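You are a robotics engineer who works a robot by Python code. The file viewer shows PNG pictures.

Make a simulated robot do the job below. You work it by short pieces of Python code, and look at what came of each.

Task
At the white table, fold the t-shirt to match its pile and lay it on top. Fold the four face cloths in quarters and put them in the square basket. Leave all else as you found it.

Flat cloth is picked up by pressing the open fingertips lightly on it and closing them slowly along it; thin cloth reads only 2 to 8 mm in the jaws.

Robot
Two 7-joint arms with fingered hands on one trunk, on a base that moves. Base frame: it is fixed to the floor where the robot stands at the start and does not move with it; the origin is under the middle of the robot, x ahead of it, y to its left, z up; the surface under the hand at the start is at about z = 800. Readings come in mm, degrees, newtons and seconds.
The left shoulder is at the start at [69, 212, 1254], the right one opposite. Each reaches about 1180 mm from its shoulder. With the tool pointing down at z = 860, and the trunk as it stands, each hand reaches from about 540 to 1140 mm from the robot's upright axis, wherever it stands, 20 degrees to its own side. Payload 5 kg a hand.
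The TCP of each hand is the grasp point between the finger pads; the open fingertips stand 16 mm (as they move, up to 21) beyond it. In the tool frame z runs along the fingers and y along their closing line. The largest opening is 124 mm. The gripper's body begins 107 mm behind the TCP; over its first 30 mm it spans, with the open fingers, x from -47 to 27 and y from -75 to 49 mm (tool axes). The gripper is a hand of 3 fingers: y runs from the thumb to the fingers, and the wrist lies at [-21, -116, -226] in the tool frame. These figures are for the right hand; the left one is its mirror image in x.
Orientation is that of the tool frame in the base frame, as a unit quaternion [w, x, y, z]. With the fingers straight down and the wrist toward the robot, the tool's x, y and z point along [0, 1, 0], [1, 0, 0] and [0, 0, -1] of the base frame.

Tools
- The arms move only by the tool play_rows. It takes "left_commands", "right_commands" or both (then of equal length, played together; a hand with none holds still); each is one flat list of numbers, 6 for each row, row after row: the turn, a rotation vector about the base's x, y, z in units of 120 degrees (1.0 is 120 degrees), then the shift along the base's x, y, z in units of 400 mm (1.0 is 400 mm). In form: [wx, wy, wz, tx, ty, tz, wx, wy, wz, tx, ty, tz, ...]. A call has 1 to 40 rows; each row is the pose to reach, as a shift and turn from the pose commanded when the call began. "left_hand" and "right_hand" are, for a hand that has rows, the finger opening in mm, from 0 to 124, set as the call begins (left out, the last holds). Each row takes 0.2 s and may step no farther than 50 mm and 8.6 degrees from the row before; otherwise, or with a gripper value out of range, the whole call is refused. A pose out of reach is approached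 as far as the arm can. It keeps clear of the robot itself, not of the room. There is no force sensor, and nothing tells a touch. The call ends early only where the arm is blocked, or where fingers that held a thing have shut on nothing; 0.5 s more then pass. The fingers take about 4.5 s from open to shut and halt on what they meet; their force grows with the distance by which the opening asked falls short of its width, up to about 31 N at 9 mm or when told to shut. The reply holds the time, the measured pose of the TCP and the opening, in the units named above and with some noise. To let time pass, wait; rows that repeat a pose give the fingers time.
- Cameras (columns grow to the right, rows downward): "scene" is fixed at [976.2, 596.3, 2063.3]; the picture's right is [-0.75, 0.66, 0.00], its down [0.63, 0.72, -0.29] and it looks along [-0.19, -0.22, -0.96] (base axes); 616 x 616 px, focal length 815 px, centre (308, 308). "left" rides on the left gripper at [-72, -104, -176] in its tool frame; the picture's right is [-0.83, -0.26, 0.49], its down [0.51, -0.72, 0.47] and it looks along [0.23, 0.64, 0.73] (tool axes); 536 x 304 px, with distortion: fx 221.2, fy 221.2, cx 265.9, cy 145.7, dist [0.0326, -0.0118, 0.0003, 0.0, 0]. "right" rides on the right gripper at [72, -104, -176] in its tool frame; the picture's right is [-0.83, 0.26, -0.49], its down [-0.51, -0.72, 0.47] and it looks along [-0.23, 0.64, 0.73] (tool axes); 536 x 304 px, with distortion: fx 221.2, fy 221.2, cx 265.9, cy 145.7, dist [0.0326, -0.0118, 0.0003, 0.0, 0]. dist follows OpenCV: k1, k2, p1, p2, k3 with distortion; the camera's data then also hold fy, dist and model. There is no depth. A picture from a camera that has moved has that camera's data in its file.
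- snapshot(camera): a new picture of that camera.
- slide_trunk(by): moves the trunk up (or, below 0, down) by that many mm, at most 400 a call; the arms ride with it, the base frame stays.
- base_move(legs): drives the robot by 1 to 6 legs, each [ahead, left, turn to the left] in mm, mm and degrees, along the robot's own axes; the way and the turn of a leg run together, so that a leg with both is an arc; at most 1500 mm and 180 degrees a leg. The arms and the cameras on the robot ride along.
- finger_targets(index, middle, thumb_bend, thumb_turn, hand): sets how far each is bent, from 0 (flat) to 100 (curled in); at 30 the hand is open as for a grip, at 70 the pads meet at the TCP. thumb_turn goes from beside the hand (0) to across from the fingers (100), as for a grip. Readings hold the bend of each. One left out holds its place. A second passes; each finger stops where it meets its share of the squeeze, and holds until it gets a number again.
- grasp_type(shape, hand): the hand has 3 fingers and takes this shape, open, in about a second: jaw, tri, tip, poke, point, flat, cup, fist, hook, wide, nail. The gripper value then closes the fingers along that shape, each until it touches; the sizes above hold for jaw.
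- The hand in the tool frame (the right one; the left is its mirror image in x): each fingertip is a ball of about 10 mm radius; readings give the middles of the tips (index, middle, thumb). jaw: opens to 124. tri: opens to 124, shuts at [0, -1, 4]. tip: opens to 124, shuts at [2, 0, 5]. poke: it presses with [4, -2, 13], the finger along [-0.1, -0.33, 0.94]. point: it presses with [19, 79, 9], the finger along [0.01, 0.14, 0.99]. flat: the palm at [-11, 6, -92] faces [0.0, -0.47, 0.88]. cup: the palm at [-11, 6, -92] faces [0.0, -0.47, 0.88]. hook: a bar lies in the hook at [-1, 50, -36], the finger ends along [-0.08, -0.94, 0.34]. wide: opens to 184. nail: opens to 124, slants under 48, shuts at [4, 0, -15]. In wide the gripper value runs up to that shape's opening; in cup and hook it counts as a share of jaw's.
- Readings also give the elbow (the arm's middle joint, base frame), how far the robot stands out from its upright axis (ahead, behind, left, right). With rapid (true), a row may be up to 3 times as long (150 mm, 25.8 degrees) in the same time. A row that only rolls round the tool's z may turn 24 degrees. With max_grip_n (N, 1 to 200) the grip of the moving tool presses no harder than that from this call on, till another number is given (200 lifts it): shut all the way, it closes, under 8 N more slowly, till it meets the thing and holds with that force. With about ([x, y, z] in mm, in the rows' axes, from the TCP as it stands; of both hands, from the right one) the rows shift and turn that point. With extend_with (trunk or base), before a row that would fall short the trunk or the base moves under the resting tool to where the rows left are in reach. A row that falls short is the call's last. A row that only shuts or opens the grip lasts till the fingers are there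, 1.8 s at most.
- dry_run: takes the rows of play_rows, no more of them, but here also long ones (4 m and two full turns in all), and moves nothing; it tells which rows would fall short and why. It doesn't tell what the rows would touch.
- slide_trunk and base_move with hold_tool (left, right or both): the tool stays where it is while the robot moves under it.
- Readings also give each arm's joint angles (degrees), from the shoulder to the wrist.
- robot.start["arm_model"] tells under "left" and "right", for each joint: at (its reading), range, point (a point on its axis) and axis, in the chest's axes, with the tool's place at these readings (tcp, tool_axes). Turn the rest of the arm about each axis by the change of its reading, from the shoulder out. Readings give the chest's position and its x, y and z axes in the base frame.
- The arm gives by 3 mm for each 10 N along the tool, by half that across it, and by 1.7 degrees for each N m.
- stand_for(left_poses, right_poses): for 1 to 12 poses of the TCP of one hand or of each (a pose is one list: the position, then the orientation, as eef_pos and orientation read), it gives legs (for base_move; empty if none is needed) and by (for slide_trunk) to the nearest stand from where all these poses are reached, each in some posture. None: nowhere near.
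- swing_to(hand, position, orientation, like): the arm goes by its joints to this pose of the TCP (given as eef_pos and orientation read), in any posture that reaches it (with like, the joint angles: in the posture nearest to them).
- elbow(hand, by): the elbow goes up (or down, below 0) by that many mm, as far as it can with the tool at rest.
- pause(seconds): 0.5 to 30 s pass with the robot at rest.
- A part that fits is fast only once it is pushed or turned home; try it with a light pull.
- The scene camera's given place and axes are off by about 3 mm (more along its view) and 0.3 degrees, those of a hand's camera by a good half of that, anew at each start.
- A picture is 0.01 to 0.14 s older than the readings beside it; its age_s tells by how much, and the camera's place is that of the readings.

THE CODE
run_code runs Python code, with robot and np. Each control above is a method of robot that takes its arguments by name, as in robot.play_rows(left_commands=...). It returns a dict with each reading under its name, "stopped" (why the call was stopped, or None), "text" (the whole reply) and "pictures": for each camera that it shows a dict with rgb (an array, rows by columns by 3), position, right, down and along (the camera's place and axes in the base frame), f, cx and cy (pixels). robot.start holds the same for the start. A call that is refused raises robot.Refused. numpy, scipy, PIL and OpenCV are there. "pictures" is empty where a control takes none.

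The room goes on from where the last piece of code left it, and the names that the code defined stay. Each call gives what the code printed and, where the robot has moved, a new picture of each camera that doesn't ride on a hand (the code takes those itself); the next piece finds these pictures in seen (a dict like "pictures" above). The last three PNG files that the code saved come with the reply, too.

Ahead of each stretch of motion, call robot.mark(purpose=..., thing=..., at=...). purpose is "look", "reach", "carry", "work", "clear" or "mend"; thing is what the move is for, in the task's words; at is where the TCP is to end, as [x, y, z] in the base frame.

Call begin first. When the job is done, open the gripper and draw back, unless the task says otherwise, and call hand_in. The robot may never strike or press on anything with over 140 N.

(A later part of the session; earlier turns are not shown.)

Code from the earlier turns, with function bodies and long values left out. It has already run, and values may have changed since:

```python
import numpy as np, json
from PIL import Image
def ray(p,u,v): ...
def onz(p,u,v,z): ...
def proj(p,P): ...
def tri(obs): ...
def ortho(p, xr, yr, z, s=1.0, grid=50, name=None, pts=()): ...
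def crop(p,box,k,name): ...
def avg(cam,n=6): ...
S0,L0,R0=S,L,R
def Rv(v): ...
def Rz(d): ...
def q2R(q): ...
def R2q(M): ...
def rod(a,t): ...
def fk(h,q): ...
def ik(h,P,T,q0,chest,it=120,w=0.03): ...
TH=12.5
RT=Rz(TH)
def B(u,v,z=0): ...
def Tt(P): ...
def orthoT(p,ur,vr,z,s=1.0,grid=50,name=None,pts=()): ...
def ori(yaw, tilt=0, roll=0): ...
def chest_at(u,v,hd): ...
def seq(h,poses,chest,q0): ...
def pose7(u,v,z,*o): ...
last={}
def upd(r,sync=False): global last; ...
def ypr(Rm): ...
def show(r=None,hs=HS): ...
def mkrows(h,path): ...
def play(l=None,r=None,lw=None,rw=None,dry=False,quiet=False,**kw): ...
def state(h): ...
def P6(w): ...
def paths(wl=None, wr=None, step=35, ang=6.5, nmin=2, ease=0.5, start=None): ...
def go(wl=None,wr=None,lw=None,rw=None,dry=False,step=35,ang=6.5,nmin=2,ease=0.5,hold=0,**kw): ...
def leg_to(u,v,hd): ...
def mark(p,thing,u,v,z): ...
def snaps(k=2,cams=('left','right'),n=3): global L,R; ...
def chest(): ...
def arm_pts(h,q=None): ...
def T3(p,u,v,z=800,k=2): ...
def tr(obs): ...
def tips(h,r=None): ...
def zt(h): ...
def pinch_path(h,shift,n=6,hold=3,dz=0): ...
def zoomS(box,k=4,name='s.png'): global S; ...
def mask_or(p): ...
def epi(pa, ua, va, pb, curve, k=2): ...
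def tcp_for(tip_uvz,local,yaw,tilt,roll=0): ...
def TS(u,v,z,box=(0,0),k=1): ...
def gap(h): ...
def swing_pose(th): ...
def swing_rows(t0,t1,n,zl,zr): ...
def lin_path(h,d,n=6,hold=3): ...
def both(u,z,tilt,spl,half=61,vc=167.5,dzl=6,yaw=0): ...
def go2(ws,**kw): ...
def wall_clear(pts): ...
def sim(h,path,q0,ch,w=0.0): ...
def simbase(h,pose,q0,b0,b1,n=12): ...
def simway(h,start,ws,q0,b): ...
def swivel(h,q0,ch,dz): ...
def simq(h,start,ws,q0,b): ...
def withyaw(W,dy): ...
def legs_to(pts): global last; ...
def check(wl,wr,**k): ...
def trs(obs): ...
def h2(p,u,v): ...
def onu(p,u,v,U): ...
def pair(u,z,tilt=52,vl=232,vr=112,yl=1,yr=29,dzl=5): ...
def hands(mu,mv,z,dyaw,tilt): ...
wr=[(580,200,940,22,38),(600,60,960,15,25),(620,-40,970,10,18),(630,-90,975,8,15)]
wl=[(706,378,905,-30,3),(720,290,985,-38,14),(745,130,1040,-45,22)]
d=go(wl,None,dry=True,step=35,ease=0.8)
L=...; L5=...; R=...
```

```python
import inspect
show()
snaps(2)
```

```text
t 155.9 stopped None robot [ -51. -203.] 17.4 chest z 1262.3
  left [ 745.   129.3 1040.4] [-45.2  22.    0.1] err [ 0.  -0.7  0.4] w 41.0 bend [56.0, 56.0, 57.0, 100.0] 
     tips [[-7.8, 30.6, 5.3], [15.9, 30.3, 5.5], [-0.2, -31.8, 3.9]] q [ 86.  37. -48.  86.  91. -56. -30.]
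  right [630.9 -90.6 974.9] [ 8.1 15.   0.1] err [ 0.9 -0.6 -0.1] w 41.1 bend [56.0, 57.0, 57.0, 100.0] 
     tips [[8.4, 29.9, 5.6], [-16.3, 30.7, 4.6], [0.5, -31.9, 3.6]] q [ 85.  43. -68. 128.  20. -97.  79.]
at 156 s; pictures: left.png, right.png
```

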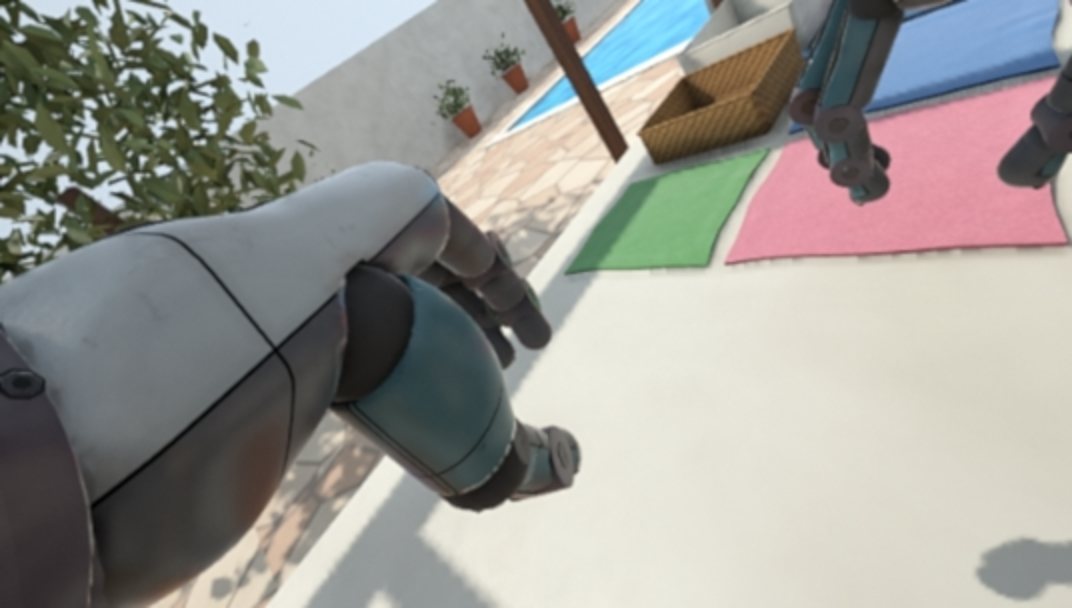

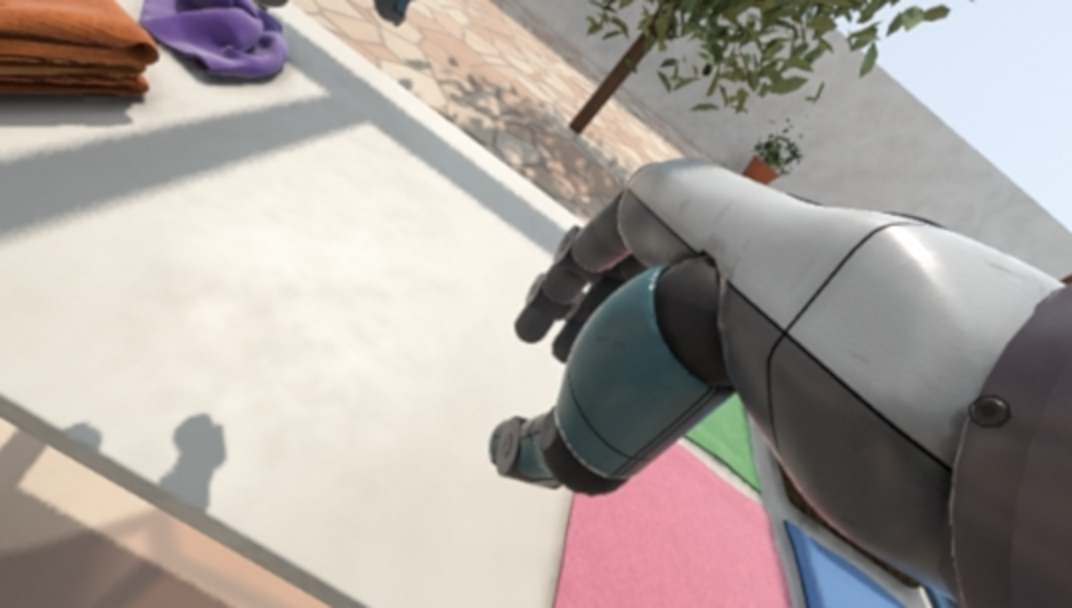

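```python
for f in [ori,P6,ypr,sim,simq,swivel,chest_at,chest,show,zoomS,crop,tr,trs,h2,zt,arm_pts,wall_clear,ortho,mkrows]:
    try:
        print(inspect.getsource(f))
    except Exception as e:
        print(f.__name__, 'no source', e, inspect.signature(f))
S=avg('scene',3); Image.fromarray(S['rgb']).resize((1232,1232),Image.BICUBIC).save('scene2.png')
print(last['text'])
```

```text
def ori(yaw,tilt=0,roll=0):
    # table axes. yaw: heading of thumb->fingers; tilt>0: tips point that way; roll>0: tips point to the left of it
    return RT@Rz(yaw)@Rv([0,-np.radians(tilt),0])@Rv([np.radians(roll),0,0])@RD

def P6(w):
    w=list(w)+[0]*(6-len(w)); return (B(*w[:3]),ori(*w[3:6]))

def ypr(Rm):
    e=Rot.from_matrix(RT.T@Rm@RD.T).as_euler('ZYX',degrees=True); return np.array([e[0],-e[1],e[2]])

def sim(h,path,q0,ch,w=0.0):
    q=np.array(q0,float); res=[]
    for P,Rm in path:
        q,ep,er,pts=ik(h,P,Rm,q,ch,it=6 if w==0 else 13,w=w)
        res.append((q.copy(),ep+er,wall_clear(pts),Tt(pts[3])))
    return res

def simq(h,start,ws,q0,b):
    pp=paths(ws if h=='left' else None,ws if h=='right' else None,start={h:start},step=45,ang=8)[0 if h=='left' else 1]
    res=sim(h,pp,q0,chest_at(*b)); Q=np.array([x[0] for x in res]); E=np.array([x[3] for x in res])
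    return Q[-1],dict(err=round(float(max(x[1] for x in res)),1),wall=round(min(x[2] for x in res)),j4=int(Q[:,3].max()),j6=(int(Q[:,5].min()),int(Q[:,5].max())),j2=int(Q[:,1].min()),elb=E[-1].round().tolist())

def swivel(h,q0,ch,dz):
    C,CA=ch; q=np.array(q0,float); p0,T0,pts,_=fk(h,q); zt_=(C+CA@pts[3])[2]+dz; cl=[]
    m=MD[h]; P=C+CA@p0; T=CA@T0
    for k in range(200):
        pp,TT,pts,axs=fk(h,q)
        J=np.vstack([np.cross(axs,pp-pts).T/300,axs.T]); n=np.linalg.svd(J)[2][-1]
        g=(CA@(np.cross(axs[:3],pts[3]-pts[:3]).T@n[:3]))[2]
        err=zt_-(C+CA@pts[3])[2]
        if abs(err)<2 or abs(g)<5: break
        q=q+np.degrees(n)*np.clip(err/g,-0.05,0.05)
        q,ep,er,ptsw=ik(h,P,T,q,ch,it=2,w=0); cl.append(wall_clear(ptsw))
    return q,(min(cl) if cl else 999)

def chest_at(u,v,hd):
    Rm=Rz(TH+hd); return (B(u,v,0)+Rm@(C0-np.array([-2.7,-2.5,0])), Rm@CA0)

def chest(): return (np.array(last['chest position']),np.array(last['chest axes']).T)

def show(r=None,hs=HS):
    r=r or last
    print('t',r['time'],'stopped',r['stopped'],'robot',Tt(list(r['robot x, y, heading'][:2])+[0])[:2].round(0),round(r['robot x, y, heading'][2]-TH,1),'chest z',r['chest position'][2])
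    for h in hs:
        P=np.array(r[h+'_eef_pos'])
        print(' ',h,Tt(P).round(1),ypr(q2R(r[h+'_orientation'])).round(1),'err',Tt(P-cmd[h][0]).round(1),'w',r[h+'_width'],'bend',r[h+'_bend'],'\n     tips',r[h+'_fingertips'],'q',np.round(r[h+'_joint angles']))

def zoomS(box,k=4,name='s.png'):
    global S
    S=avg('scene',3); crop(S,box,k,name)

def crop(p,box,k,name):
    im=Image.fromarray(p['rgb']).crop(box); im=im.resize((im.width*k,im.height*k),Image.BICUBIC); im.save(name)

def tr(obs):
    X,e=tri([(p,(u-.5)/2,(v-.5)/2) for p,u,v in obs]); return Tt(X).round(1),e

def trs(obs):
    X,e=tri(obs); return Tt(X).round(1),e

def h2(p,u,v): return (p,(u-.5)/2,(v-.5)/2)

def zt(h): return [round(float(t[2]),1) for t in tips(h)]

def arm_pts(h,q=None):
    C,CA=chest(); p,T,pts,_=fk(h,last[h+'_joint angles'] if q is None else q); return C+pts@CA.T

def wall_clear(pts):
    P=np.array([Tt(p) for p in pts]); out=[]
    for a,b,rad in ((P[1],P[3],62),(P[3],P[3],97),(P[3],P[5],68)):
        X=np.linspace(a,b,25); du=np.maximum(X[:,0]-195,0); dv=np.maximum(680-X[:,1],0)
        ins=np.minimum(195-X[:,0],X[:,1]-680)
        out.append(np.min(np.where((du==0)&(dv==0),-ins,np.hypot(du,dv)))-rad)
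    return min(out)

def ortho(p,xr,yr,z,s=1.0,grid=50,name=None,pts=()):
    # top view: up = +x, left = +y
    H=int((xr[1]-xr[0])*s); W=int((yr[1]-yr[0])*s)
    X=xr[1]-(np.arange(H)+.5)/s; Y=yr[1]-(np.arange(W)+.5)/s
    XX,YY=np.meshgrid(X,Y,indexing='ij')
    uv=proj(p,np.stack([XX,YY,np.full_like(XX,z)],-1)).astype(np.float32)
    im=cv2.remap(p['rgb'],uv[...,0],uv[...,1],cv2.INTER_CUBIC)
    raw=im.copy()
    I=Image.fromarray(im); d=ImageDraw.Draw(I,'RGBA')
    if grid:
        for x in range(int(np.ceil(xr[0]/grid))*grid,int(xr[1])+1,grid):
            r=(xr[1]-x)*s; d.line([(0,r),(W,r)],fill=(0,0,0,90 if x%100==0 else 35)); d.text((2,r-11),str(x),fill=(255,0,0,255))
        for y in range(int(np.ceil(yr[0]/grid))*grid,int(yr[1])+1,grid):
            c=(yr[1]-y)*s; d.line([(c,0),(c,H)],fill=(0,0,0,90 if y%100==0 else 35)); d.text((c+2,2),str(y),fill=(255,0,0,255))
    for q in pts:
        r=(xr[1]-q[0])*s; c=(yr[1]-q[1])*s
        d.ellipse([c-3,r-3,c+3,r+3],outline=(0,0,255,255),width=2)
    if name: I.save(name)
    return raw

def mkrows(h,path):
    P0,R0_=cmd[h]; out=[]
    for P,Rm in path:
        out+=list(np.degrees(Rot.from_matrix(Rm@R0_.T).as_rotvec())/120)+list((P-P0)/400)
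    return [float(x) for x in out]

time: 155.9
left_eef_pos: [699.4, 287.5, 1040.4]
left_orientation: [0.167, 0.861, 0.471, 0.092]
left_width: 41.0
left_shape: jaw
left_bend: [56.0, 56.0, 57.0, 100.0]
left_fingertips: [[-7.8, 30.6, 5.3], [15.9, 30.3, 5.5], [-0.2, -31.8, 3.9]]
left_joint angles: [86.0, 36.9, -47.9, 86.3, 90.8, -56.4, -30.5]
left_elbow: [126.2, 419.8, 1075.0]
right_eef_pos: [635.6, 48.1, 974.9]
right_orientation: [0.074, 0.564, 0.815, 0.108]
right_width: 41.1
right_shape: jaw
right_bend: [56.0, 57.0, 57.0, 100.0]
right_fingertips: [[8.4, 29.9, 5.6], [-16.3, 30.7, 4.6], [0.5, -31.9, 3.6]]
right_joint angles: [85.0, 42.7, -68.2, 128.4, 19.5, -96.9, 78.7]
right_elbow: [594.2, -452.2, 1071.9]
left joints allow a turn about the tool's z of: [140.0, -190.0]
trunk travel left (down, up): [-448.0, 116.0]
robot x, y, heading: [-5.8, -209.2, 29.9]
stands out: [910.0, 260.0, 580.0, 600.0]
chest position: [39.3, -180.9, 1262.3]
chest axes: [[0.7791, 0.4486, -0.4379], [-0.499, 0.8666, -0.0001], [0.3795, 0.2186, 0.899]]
at 156 s; pictures: scene2.png
```

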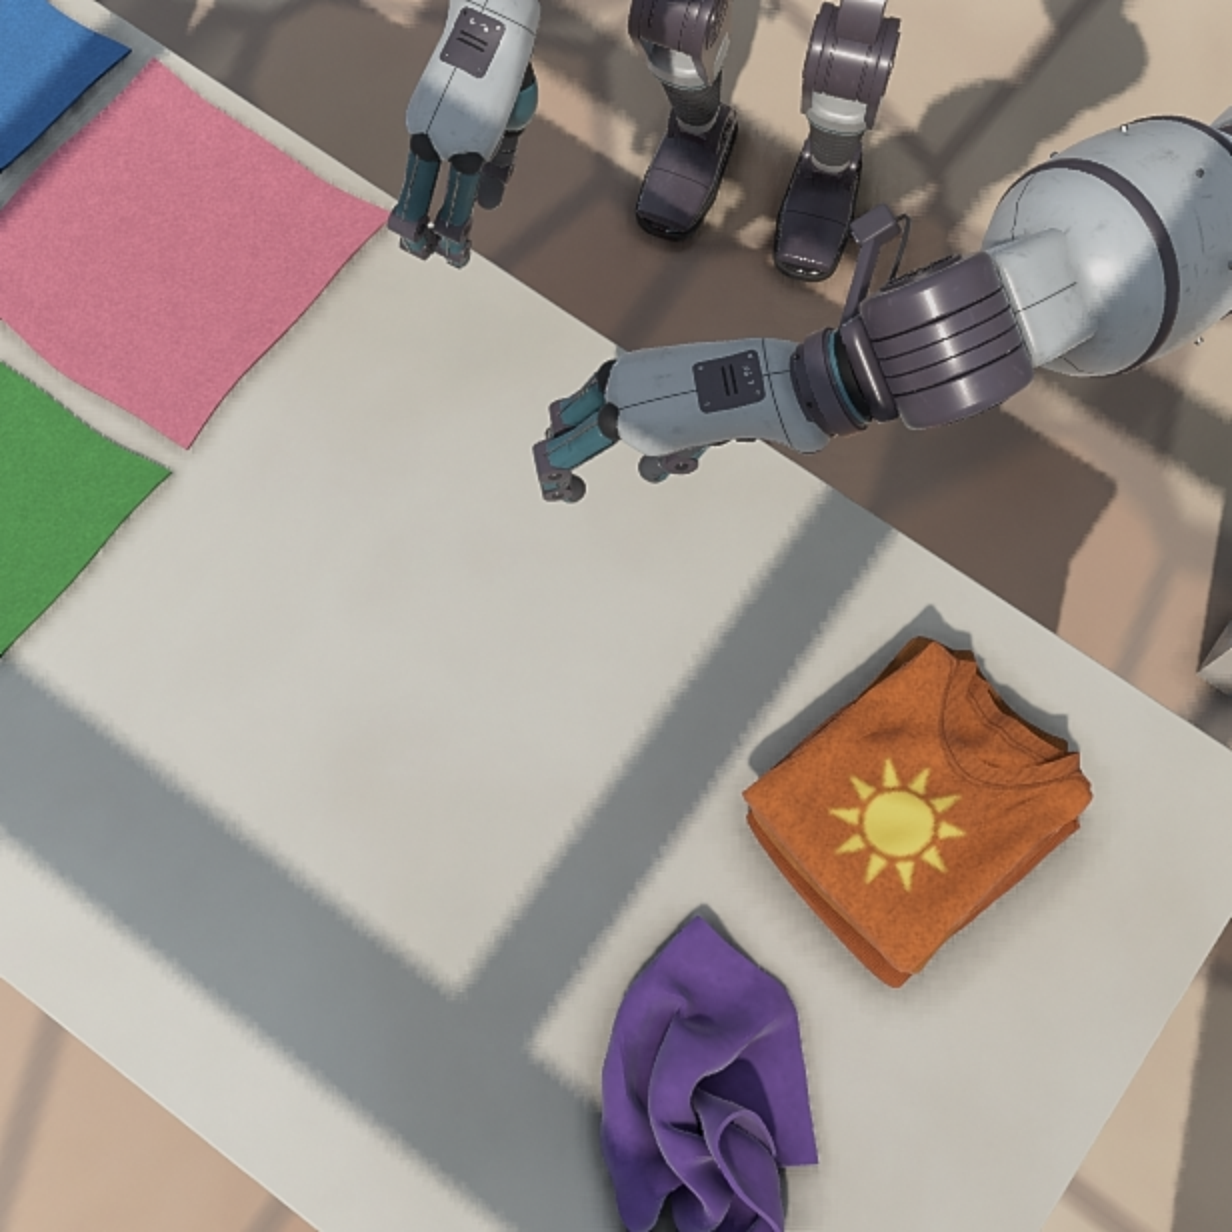

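```python
names=[k for k,v in globals().items() if isinstance(v,dict) and 'rgb' in v]
for k in names:
    p=globals()[k]; print(k,Tt(p['position']).round(),(RT.T@np.array(p['along'])).round(2))
crop(L5,(0,0,536,304),3,'a.png'); crop(L0,(0,0,536,304),2,'b.png'); crop(R0,(0,0,536,304),2,'c.png')
```

```text
p [ 624. -186. 1012.] [ 0.62  0.29 -0.73]
S [1082.  371. 2063.] [-0.23 -0.17 -0.96]
L [ 578.  192. 1165.] [ 0.78 -0.45 -0.44]
R [ 475.  -40. 1119.] [ 0.83 -0.11 -0.54]
S0 [1082.  371. 2063.] [-0.23 -0.17 -0.96]
L0 [ 472.  403. 1171.] [ 0.67  0.09 -0.73]
R0 [ 500.  -31. 1173.] [ 0.57 -0.37 -0.73]
L1 [ 546.   90. 1011.] [ 0.68  0.07 -0.73]
R1 [ 624. -186. 1012.] [ 0.62  0.29 -0.73]
Rlook [ 455. -227.  994.] [ 0.31  0.94 -0.15]
L5 [ 578.  192. 1165.] [ 0.78 -0.45 -0.44]
at 156 s; pictures: a.png, b.png, c.png
```

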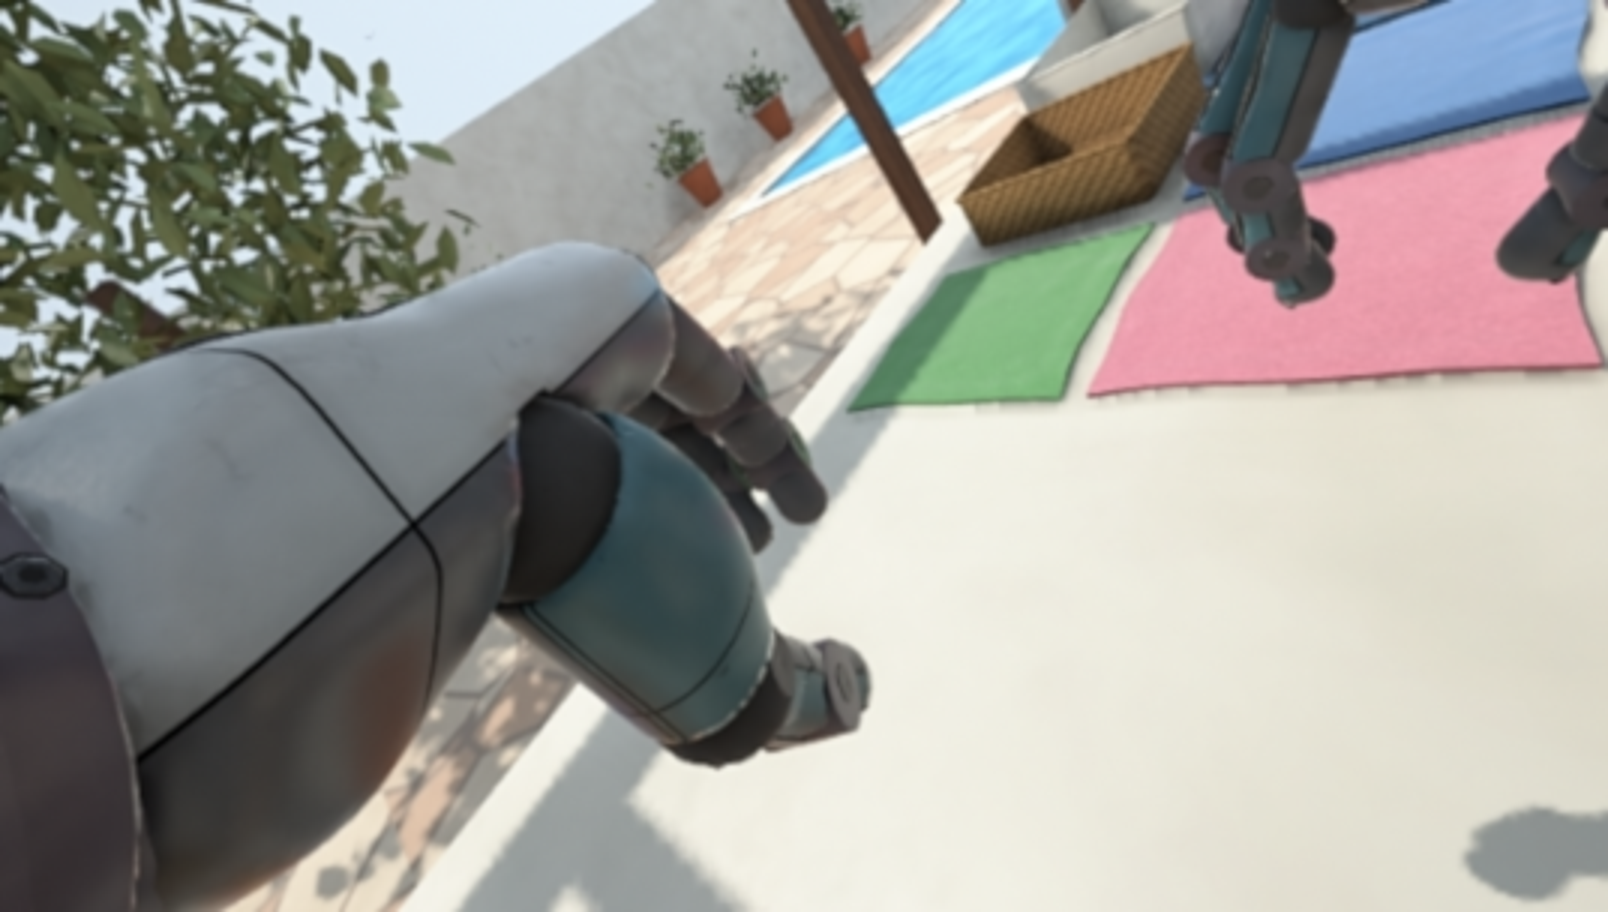

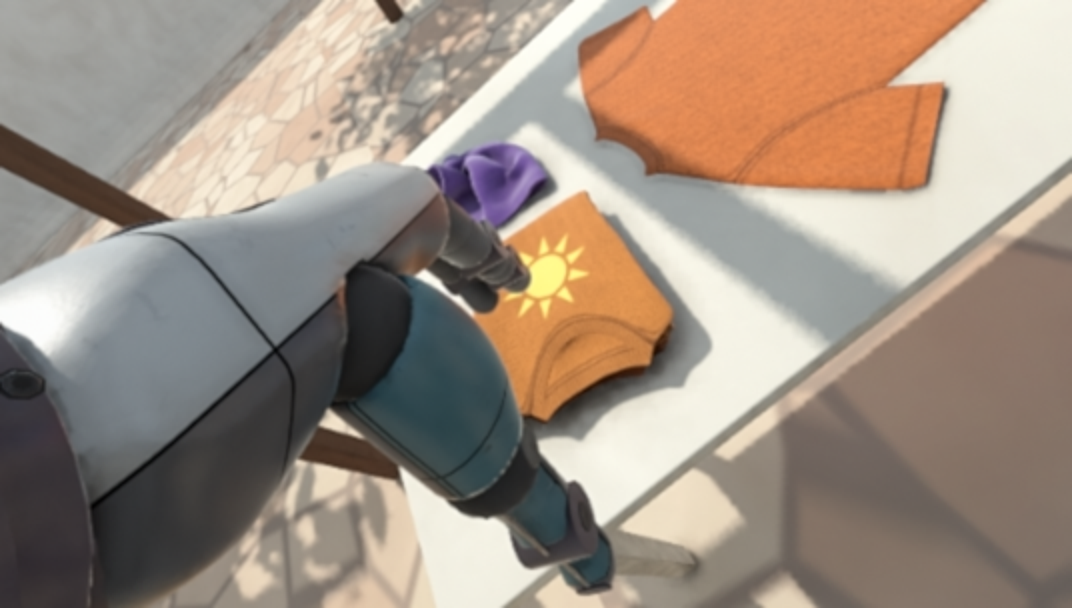

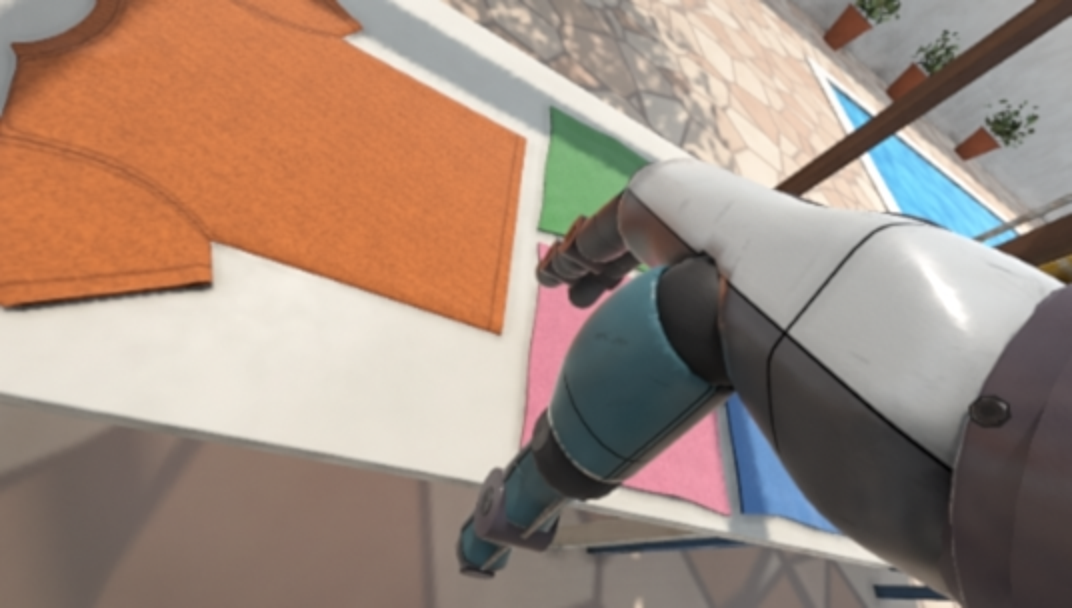

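```python
orthoT(R0,(-200,900),(-2000,0),0,0.5,100,'a.png')
orthoT(L5,(500,1400),(-1400,-100),799,0.8,100,'b.png')
# basket estimates
for z in (880,890,900,910,920):
    print(z,[T3(L5,*p,z,3)[:2].round().tolist() for p in [(960,202),(1028,115),(1192,45),(1125,140)]])
print([T3(L5,*p,798,3)[:2].round().tolist() for p in [(982,246),(1150,200)]])
```

```text
880 [[1128.0, -544.0], [1131.0, -777.0], [907.0, -768.0], [916.0, -551.0]]
890 [[1109.0, -518.0], [1111.0, -743.0], [896.0, -734.0], [904.0, -525.0]]
900 [[1090.0, -492.0], [1092.0, -709.0], [884.0, -700.0], [892.0, -499.0]]
910 [[1070.0, -466.0], [1072.0, -675.0], [873.0, -666.0], [880.0, -473.0]]
920 [[1051.0, -440.0], [1053.0, -641.0], [861.0, -633.0], [868.0, -447.0]]
[[1149.0, -570.0], [920.0, -565.0]]
at 156 s; pictures: a.png, b.png
```

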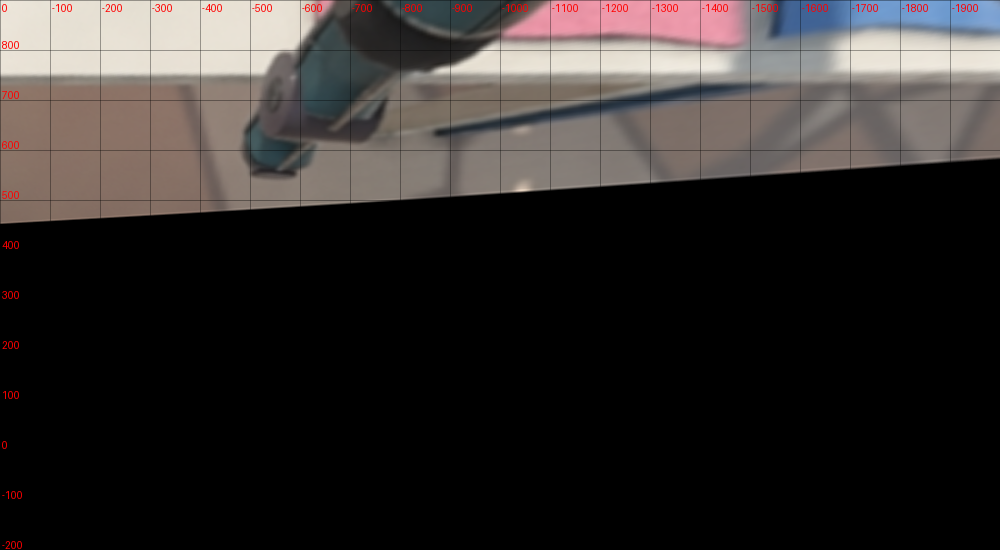

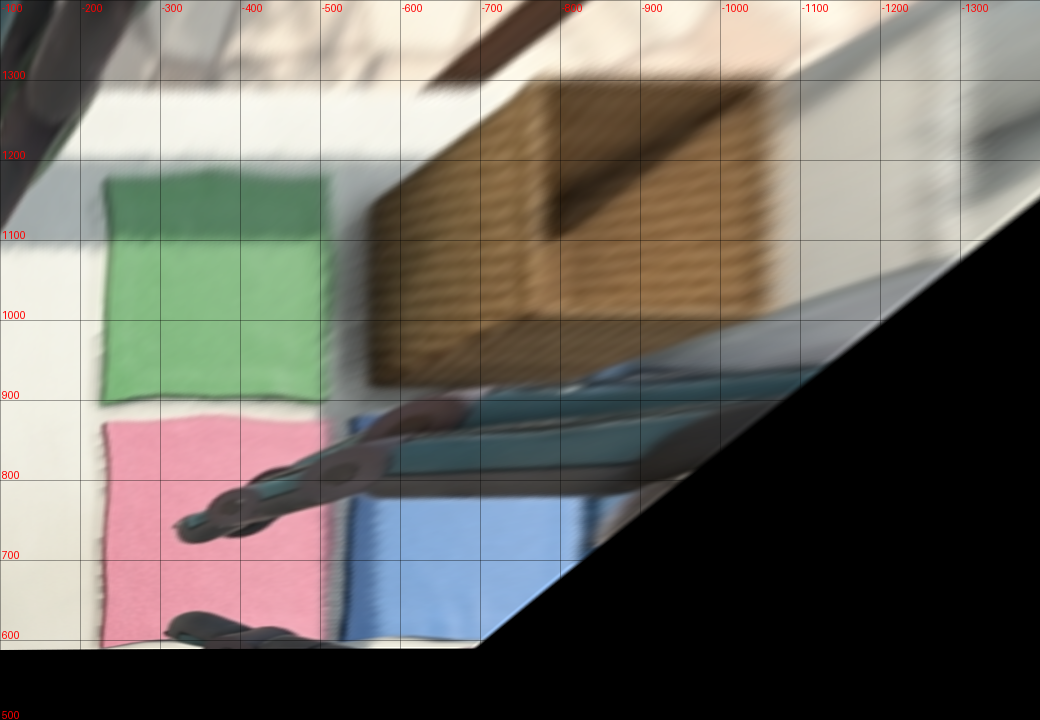

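```python
def relstate(h,b):
    # state of hand after riding along to stand b
    x,y,h0=last['robot x, y, heading']; p0=Tt([x,y,0]); s=state(h).copy(); dh=b[2]-(h0-TH)
    s[:3]=np.array([b[0],b[1],0])+Rz(dh)@(s[:3]-p0); s[3]+=dh; return s
for b in [(20,-360,0),(60,-360,0),(100,-360,0),(60,-420,0)]:
    print(b)
    for h,sg in (('left',1),('right',-1)):
        s=relstate(h,b); q=last[h+'_joint angles']; v=-360+sg*108
        seq=[[(733,v,880,0,1),(733,v,815,0,1)],[(780,v,960,0,1)],[(700,v,860,0,20),(665,v,820,0,35)],[(640,v,900,0,25)]]
        if h=='right': seq+=[[(705,-360,880,90,1),(705,-360,818,90,1)],[(720,-380,1000,80,1)],[(1100,-670,960,0,1),(990,-670,830,0,15)]]
        for ws in seq:
            q,info=simq(h,s,ws,q,b); s=np.r_[ws[-1],0]
            print('  ',h,ws[-1],q.round(),info)
```

```text
(20, -360, 0)
   left (733, -252, 815, 0, 1) [ 73.  41. -64. 113.  25. -79.  63.] {'err': 0.0, 'wall': 463, 'j4': 117, 'j6': (-85, -53), 'j2': 39, 'elb': [380.0, 144.0, 1003.0]}
   left (780, -252, 960, 0, 1) [ 84.  39. -58. 111.  37. -88.  58.] {'err': 0.0, 'wall': 475, 'j4': 112, 'j6': (-87, -80), 'j2': 38, 'elb': [434.0, 131.0, 1063.0]}
   left (665, -252, 820, 0, 35) [ 57.  47. -71. 127. -27. -73.  84.] {'err': 0.0, 'wall': 408, 'j4': 127, 'j6': (-85, -73), 'j2': 40, 'elb': [284.0, 183.0, 962.0]}
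   left (640, -252, 900, 0, 25) [ 64.  48. -66. 136.  -5. -84.  75.] {'err': 0.0, 'wall': 405, 'j4': 136, 'j6': (-84, -78), 'j2': 48, 'elb': [316.0, 190.0, 995.0]}
   right (733, -468, 815, 0, 1) [ 78.  43. -71. 113.  28. -76.  68.] {'err': 0.0, 'wall': 1136, 'j4': 124, 'j6': (-91, -76), 'j2': 43, 'elb': [392.0, -873.0, 1036.0]}
   right (780, -468, 960, 0, 1) [ 89.  42. -65. 111.  40. -84.  62.] {'err': 0.0, 'wall': 1177, 'j4': 112, 'j6': (-84, -78), 'j2': 41, 'elb': [437.0, -863.0, 1098.0]}
   right (665, -468, 820, 0, 35) [ 64.  49. -79. 127. -26. -75.  89.] {'err': 0.0, 'wall': 1127, 'j4': 127, 'j6': (-82, -75), 'j2': 43, 'elb': [306.0, -908.0, 990.0]}
   right (640, -468, 900, 0, 25) [ 71.  51. -73. 137.  -4. -84.  80.] {'err': 0.0, 'wall': 1127, 'j4': 136, 'j6': (-83, -79), 'j2': 50, 'elb': [332.0, -918.0, 1029.0]}
   right (705, -360, 818, 90, 1) [ 99.  37. -92.  95. 101. -48. -43.] {'err': 0.0, 'wall': 1140, 'j4': 135, 'j6': (-77, -37), 'j2': 37, 'elb': [475.0, -832.0, 1137.0]}
   right (720, -380, 1000, 80, 1) [112.  42. -89. 102. 102. -54. -25.] {'err': 0.0, 'wall': 1187, 'j4': 102, 'j6': (-54, -48), 'j2': 38, 'elb': [468.0, -866.0, 1230.0]}
   right (990, -670, 830, 0, 15) [ 106.   44. -103.   75.   36.  -32.   68.] {'err': 0.0, 'wall': 1187, 'j4': 99, 'j6': (-53, -31), 'j2': 24, 'elb': [452.0, -877.0, 1180.0]}
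(60, -360, 0)
   left (733, -252, 815, 0, 1) [ 71.  43. -64. 118.  24. -81.  66.] {'err': 0.0, 'wall': 465, 'j4': 122, 'j6': (-88, -53), 'j2': 39, 'elb': [403.0, 158.0, 1001.0]}
   left (780, -252, 960, 0, 1) [ 82.  41. -58. 117.  37. -91.  61.] {'err': 0.0, 'wall': 471, 'j4': 118, 'j6': (-90, -83), 'j2': 40, 'elb': [460.0, 144.0, 1058.0]}
   left (665, -252, 820, 0, 35) [ 56.  49. -73. 131. -30. -77.  85.] {'err': 0.0, 'wall': 404, 'j4': 131, 'j6': (-88, -76), 'j2': 42, 'elb': [309.0, 192.0, 963.0]}
   left (640, -252, 900, 0, 25) [ 62.  50. -68. 141.  -8. -87.  76.] {'err': 0.1, 'wall': 403, 'j4': 141, 'j6': (-87, -81), 'j2': 49, 'elb': [342.0, 197.0, 992.0]}
   right (733, -468, 815, 0, 1) [ 77.  45. -72. 118.  26. -79.  70.] {'err': 0.0, 'wall': 1144, 'j4': 126, 'j6': (-92, -78), 'j2': 44, 'elb': [417.0, -886.0, 1034.0]}
   right (780, -468, 960, 0, 1) [ 88.  44. -65. 117.  39. -87.  65.] {'err': 0.0, 'wall': 1177, 'j4': 118, 'j6': (-86, -80), 'j2': 43, 'elb': [464.0, -876.0, 1095.0]}
   right (665, -468, 820, 0, 35) [ 62.  50. -81. 131. -29. -78.  90.] {'err': 0.0, 'wall': 1127, 'j4': 131, 'j6': (-85, -78), 'j2': 45, 'elb': [333.0, -916.0, 990.0]}
   right (640, -468, 900, 0, 25) [ 69.  52. -75. 141.  -7. -87.  81.] {'err': 1.0, 'wall': 1127, 'j4': 141, 'j6': (-87, -82), 'j2': 51, 'elb': [359.0, -923.0, 1024.0]}
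   right (705, -360, 818, 90, 1) [ 99.  40. -94. 102.  97. -46. -38.] {'err': 0.0, 'wall': 1140, 'j4': 140, 'j6': (-81, -38), 'j2': 40, 'elb': [504.0, -850.0, 1140.0]}
   right (720, -380, 1000, 80, 1) [112.  45. -89. 109.  99. -53. -20.] {'err': 0.0, 'wall': 1187, 'j4': 108, 'j6': (-52, -46), 'j2': 41, 'elb': [494.0, -882.0, 1232.0]}
   right (990, -670, 830, 0, 15) [103.  49. -99.  83.  32. -36.  70.] {'err': 0.0, 'wall': 1187, 'j4': 105, 'j6': (-52, -35), 'j2': 32, 'elb': [463.0, -905.0, 1171.0]}
(100, -360, 0)
   left (733, -252, 815, 0, 1) [ 69.  45. -65. 124.  22. -84.  69.] {'err': 0.0, 'wall': 464, 'j4': 128, 'j6': (-90, -53), 'j2': 39, 'elb': [427.0, 170.0, 999.0]}
   left (780, -252, 960, 0, 1) [ 81.  43. -58. 123.  36. -93.  64.] {'err': 0.0, 'wall': 470, 'j4': 124, 'j6': (-93, -85), 'j2': 42, 'elb': [487.0, 156.0, 1055.0]}
   left (665, -252, 820, 0, 35) [ 54.  50. -76. 135. -33. -80.  86.] {'err': 0.0, 'wall': 404, 'j4': 135, 'j6': (-90, -79), 'j2': 44, 'elb': [335.0, 199.0, 963.0]}
   left (640, -252, 900, 0, 25) [ 59.  48. -68. 141. -12. -89.  75.] {'err': 32.3, 'wall': 405, 'j4': 141, 'j6': (-89, -84), 'j2': 47, 'elb': [373.0, 185.0, 971.0]}
   right (733, -468, 815, 0, 1) [ 75.  47. -72. 124.  24. -81.  73.] {'err': 0.0, 'wall': 1151, 'j4': 128, 'j6': (-94, -81), 'j2': 44, 'elb': [442.0, -898.0, 1032.0]}
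   right (780, -468, 960, 0, 1) [ 87.  46. -65. 123.  39. -89.  67.] {'err': 0.0, 'wall': 1177, 'j4': 124, 'j6': (-89, -82), 'j2': 45, 'elb': [491.0, -888.0, 1092.0]}
   right (665, -468, 820, 0, 35) [ 61.  52. -84. 135. -33. -82.  91.] {'err': 0.0, 'wall': 1127, 'j4': 135, 'j6': (-87, -81), 'j2': 47, 'elb': [360.0, -922.0, 989.0]}
   right (640, -468, 900, 0, 25) [ 58.  48. -67. 141. -12. -88.  75.] {'err': 33.3, 'wall': 1121, 'j4': 141, 'j6': (-88, -85), 'j2': 48, 'elb': [365.0, -904.0, 970.0]}
   right (705, -360, 818, 90, 1) [ 83.  41. -75. 108.  84. -57. -33.] {'err': 30.5, 'wall': 1139, 'j4': 141, 'j6': (-81, -50), 'j2': 41, 'elb': [498.0, -859.0, 1056.0]}
   right (720, -380, 1000, 80, 1) [ 95.  45. -68. 115.  89. -65. -15.] {'err': 0.0, 'wall': 1187, 'j4': 115, 'j6': (-65, -57), 'j2': 42, 'elb': [514.0, -884.0, 1137.0]}
   right (990, -670, 830, 0, 15) [ 82.  51. -70.  90.  28. -45.  56.] {'err': 0.0, 'wall': 1187, 'j4': 112, 'j6': (-64, -45), 'j2': 37, 'elb': [448.0, -923.0, 1083.0]}
(60, -420, 0)
   left (733, -252, 815, 0, 1) [ 69.  50. -62. 119.  26. -76.  63.] {'err': 0.0, 'wall': 471, 'j4': 123, 'j6': (-83, -53), 'j2': 40, 'elb': [369.0, 139.0, 1020.0]}
   left (780, -252, 960, 0, 1) [ 81.  48. -56. 118.  40. -86.  58.] {'err': 0.0, 'wall': 476, 'j4': 119, 'j6': (-86, -78), 'j2': 47, 'elb': [425.0, 127.0, 1072.0]}
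   left (665, -252, 820, 0, 35) [ 50.  56. -66. 132. -30. -69.  87.] {'err': 0.0, 'wall': 415, 'j4': 132, 'j6': (-83, -69), 'j2': 49, 'elb': [264.0, 172.0, 990.0]}
   left (640, -252, 900, 0, 25) [ 57.  58. -61. 141.  -5. -78.  76.] {'err': 9.0, 'wall': 409, 'j4': 141, 'j6': (-78, -73), 'j2': 57, 'elb': [293.0, 183.0, 1024.0]}
   right (733, -468, 815, 0, 1) [ 78.  38. -73. 116.  24. -83.  73.] {'err': 0.0, 'wall': 1174, 'j4': 126, 'j6': (-94, -83), 'j2': 38, 'elb': [449.0, -900.0, 1017.0]}
   right (780, -468, 960, 0, 1) [ 89.  37. -66. 116.  37. -91.  67.] {'err': 0.0, 'wall': 1177, 'j4': 116, 'j6': (-91, -84), 'j2': 36, 'elb': [497.0, -888.0, 1082.0]}
   right (665, -468, 820, 0, 35) [ 67.  43. -86. 129. -28. -85.  89.] {'err': 0.0, 'wall': 1127, 'j4': 129, 'j6': (-89, -85), 'j2': 38, 'elb': [380.0, -927.0, 971.0]}
   right (640, -468, 900, 0, 25) [ 73.  43. -79. 139.  -8. -94.  81.] {'err': 0.0, 'wall': 1127, 'j4': 138, 'j6': (-94, -89), 'j2': 42, 'elb': [409.0, -928.0, 1001.0]}
   right (705, -360, 818, 90, 1) [102.  34. -97. 100.  95. -43. -32.] {'err': 0.0, 'wall': 1140, 'j4': 138, 'j6': (-88, -38), 'j2': 33, 'elb': [535.0, -865.0, 1146.0]}
   right (720, -380, 1000, 80, 1) [115.  39. -92. 107.  97. -50. -15.] {'err': 0.0, 'wall': 1210, 'j4': 107, 'j6': (-50, -44), 'j2': 34, 'elb': [527.0, -900.0, 1244.0]}
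   right (990, -670, 830, 0, 15) [ 105.   44. -103.   84.   29.  -40.   77.] {'err': 0.0, 'wall': 1247, 'j4': 104, 'j6': (-49, -38), 'j2': 29, 'elb': [490.0, -939.0, 1179.0]}
at 156 s; pictures: none, as the robot has not moved
```

```python
b=(35,-360,0)
s=relstate('right',b); print(s.round(),relstate('left',b).round())
mark('reach','pink face cloth',*s[:3])
upd(robot.base_move(legs=[leg_to(*b)]),True); show()
snaps(3); L6,R6=L,R
```

```text
[ 719. -456.  975.   -9.   15.    0.] [ 894. -280. 1040.  -62.   22.   -0.]
t 157.9 stopped None robot [  36. -358.] 0.5 chest z 1262.3
  left [ 895.7 -277.1 1039.6] [-62.   21.7   0.1] err [0. 0. 0.] w 41.0 bend [56.0, 56.0, 57.0, 100.0] 
     tips [[-7.8, 30.6, 5.3], [15.9, 30.3, 5.5], [-0.2, -31.8, 3.9]] q [ 86.  37. -48.  86.  91. -56. -30.]
  right [ 722.6 -453.8  973.8] [-8.8 14.9  0.4] err [0. 0. 0.] w 41.1 bend [56.0, 57.0, 57.0, 100.0] 
     tips [[8.4, 29.9, 5.6], [-16.3, 30.7, 4.6], [0.5, -31.9, 3.6]] q [ 85.  43. -68. 128.  20. -97.  79.]
at 158 s; pictures: scene, left.png, right.png
```

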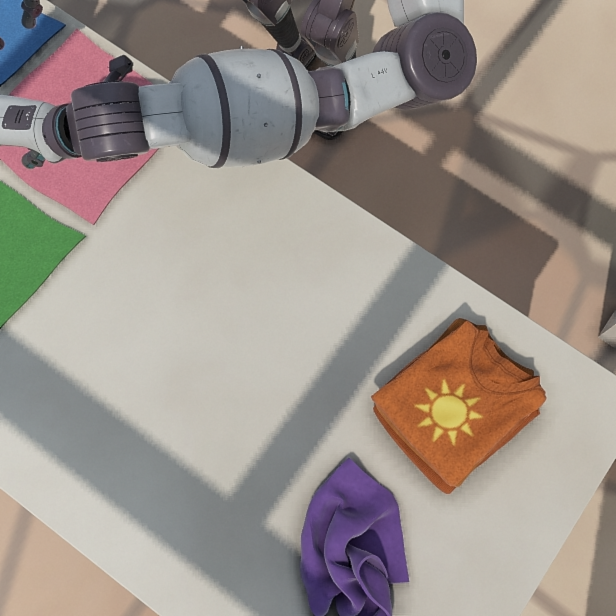

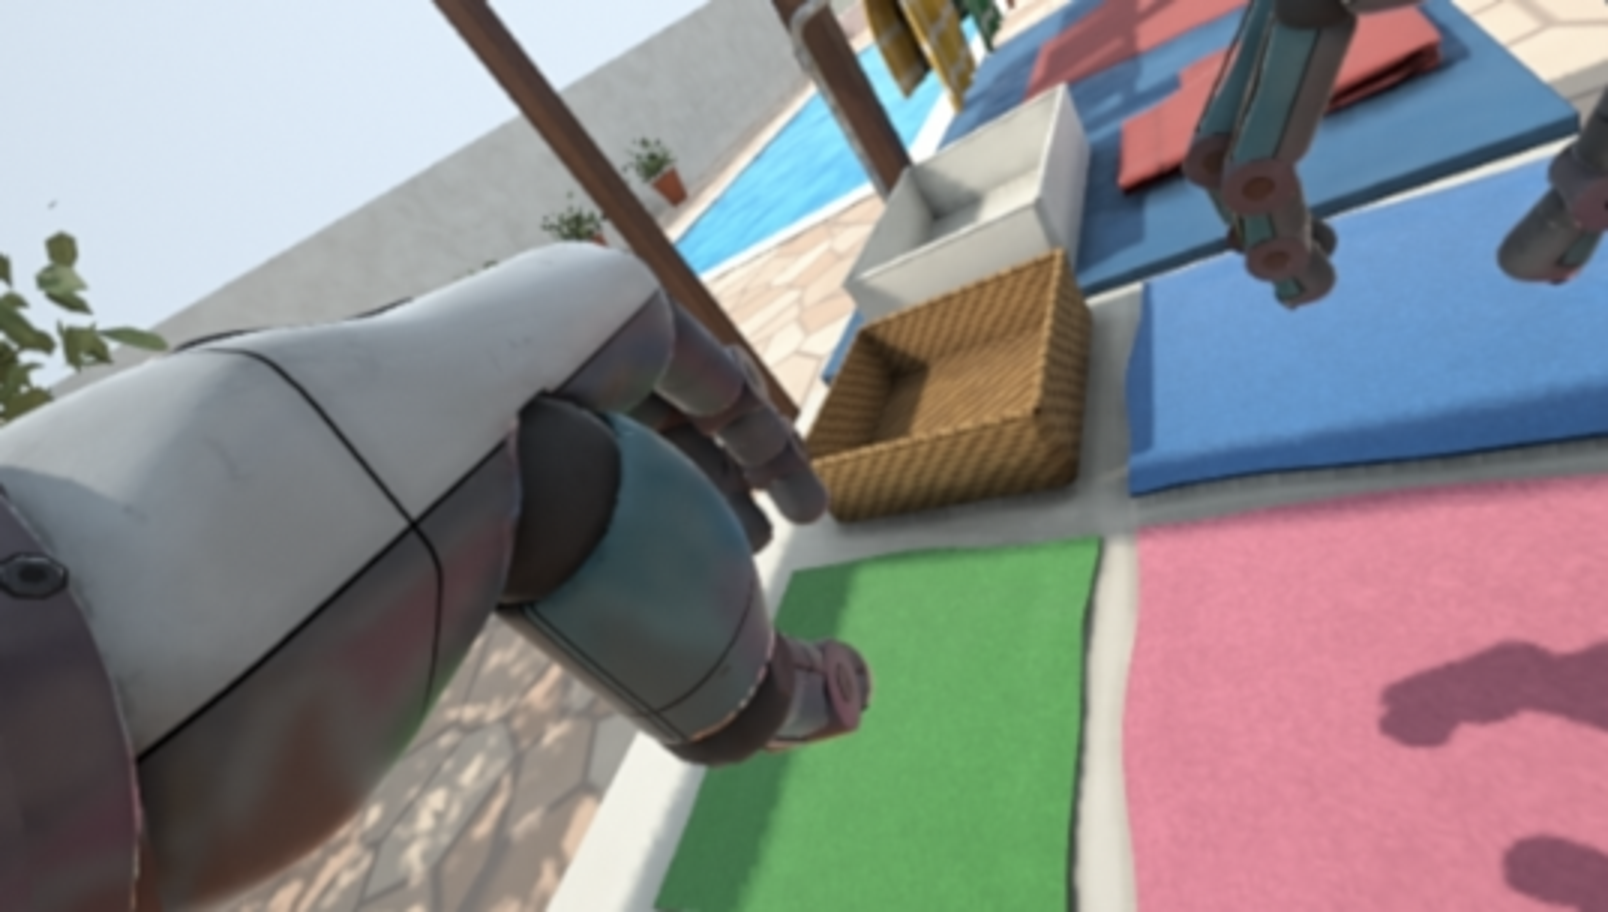

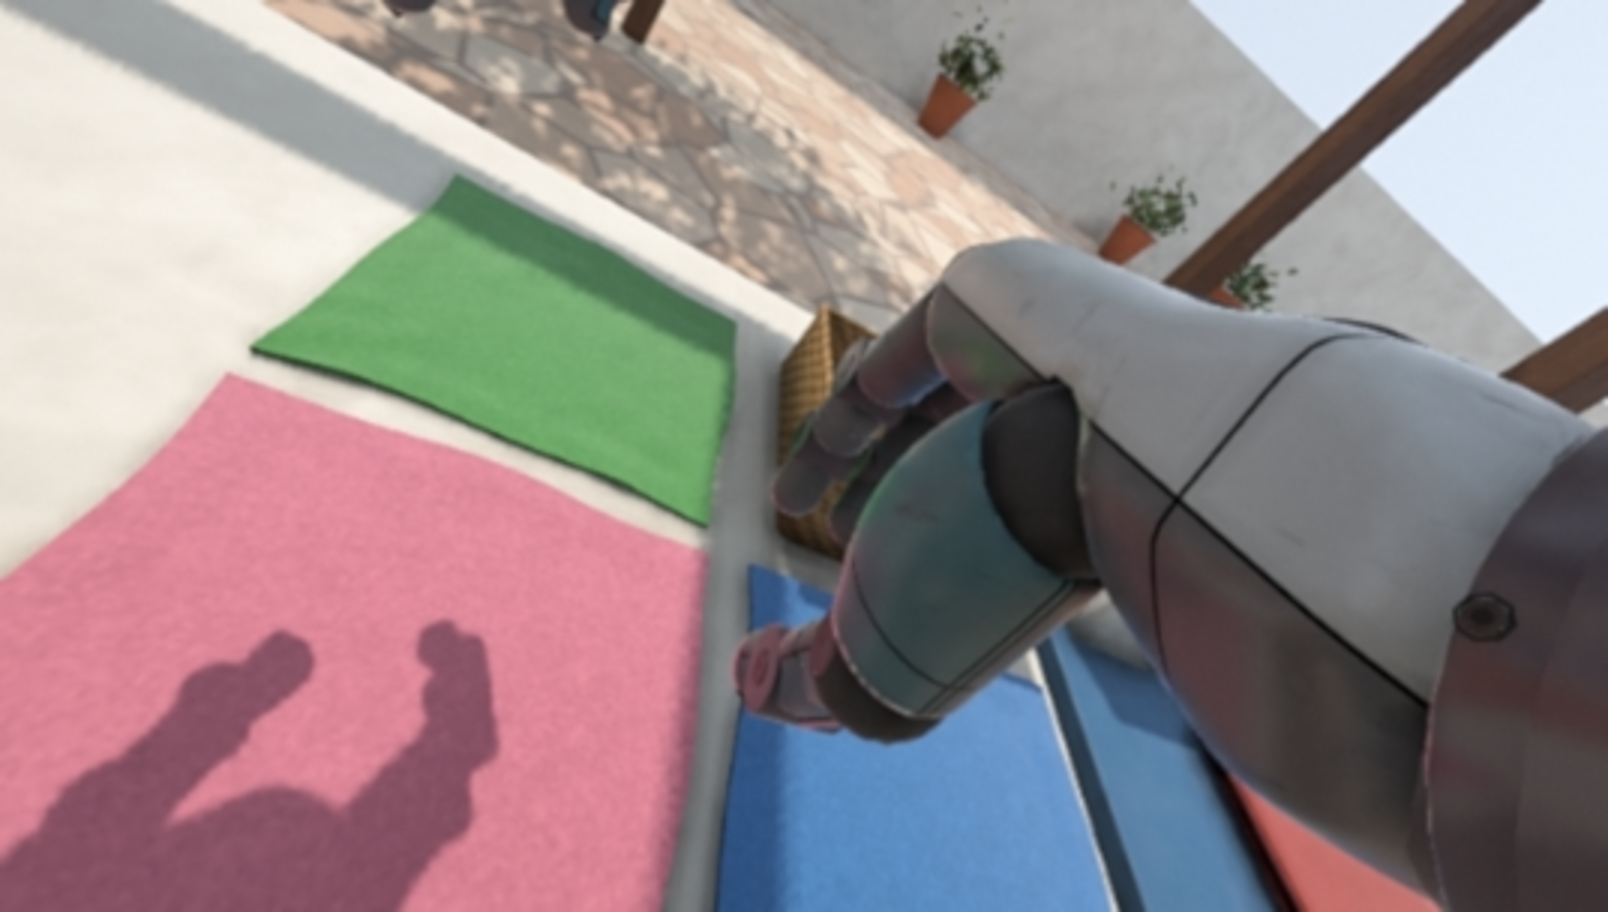

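```python
def tr3(obs): return trs([(p,(u-1)/3,(v-1)/3) for p,u,v in obs])
print('rim near-left',tr3([(L5,1125,140),(L6,1037,412)]))
print('rim near-right',tr3([(L5,1192,45),(L6,1061,250)]))
print('rim far-right',tr3([(L5,1028,115),(L6,864,325)]))
print('rim far-left',tr3([(L5,960,202),(R6,826,305)]))
for z in (870,875,880): print(z,[T3(L6,*p,z,3)[:2].round().tolist() for p in [(1037,412),(1061,250),(864,325),(806,457)]],T3(R6,826,305,z,3))
print('base',[T3(L6,*p,798,3)[:2].round().tolist() for p in [(1076,482),(838,521)]])
for z in (880,900,920): print('white',z,[T3(L6,*p,z,3)[:2].round().tolist() for p in [(1037,205),(1063,84),(905,168),(846,285)]])
orthoT(L6,(550,1300),(-950,-150),801,1.2,50,'a.png')
orthoT(R6,(550,1300),(-950,-150),801,1.2,50,'b.png')
orthoT(S,(550,1300),(-600,700),801,1.0,50,'c.png')
```

```text
rim near-left (array([ 905.4, -530.2,  888.2]), [0.8, 0.8])
rim near-right (array([ 913.7, -784.2,  874.7]), [0.7, 0.7])
rim far-right (array([1130.8, -774.6,  881.1]), [1.6, 1.6])
rim far-left (array([1126.7, -541.8,  880.9]), [0.1, 0.1])
870 [[915.0, -555.0], [917.0, -793.0], [1148.0, -798.0], [1140.0, -572.0]] [1151.5 -550.2  870. ]
875 [[912.0, -548.0], [914.0, -783.0], [1141.0, -788.0], [1133.0, -565.0]] [1140.1 -546.3  875. ]
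880 [[909.0, -542.0], [911.0, -772.0], [1134.0, -777.0], [1126.0, -558.0]] [1128.8 -542.5  880. ]
base [[914.0, -552.0], [1143.0, -554.0]]
white 880 [[947.0, -900.0], [952.0, -1298.0], [1225.0, -1312.0], [1210.0, -915.0]]
white 900 [[934.0, -848.0], [938.0, -1218.0], [1192.0, -1232.0], [1178.0, -862.0]]
white 920 [[920.0, -797.0], [924.0, -1139.0], [1159.0, -1151.0], [1146.0, -810.0]]
at 158 s; pictures: a.png, b.png, c.png
```

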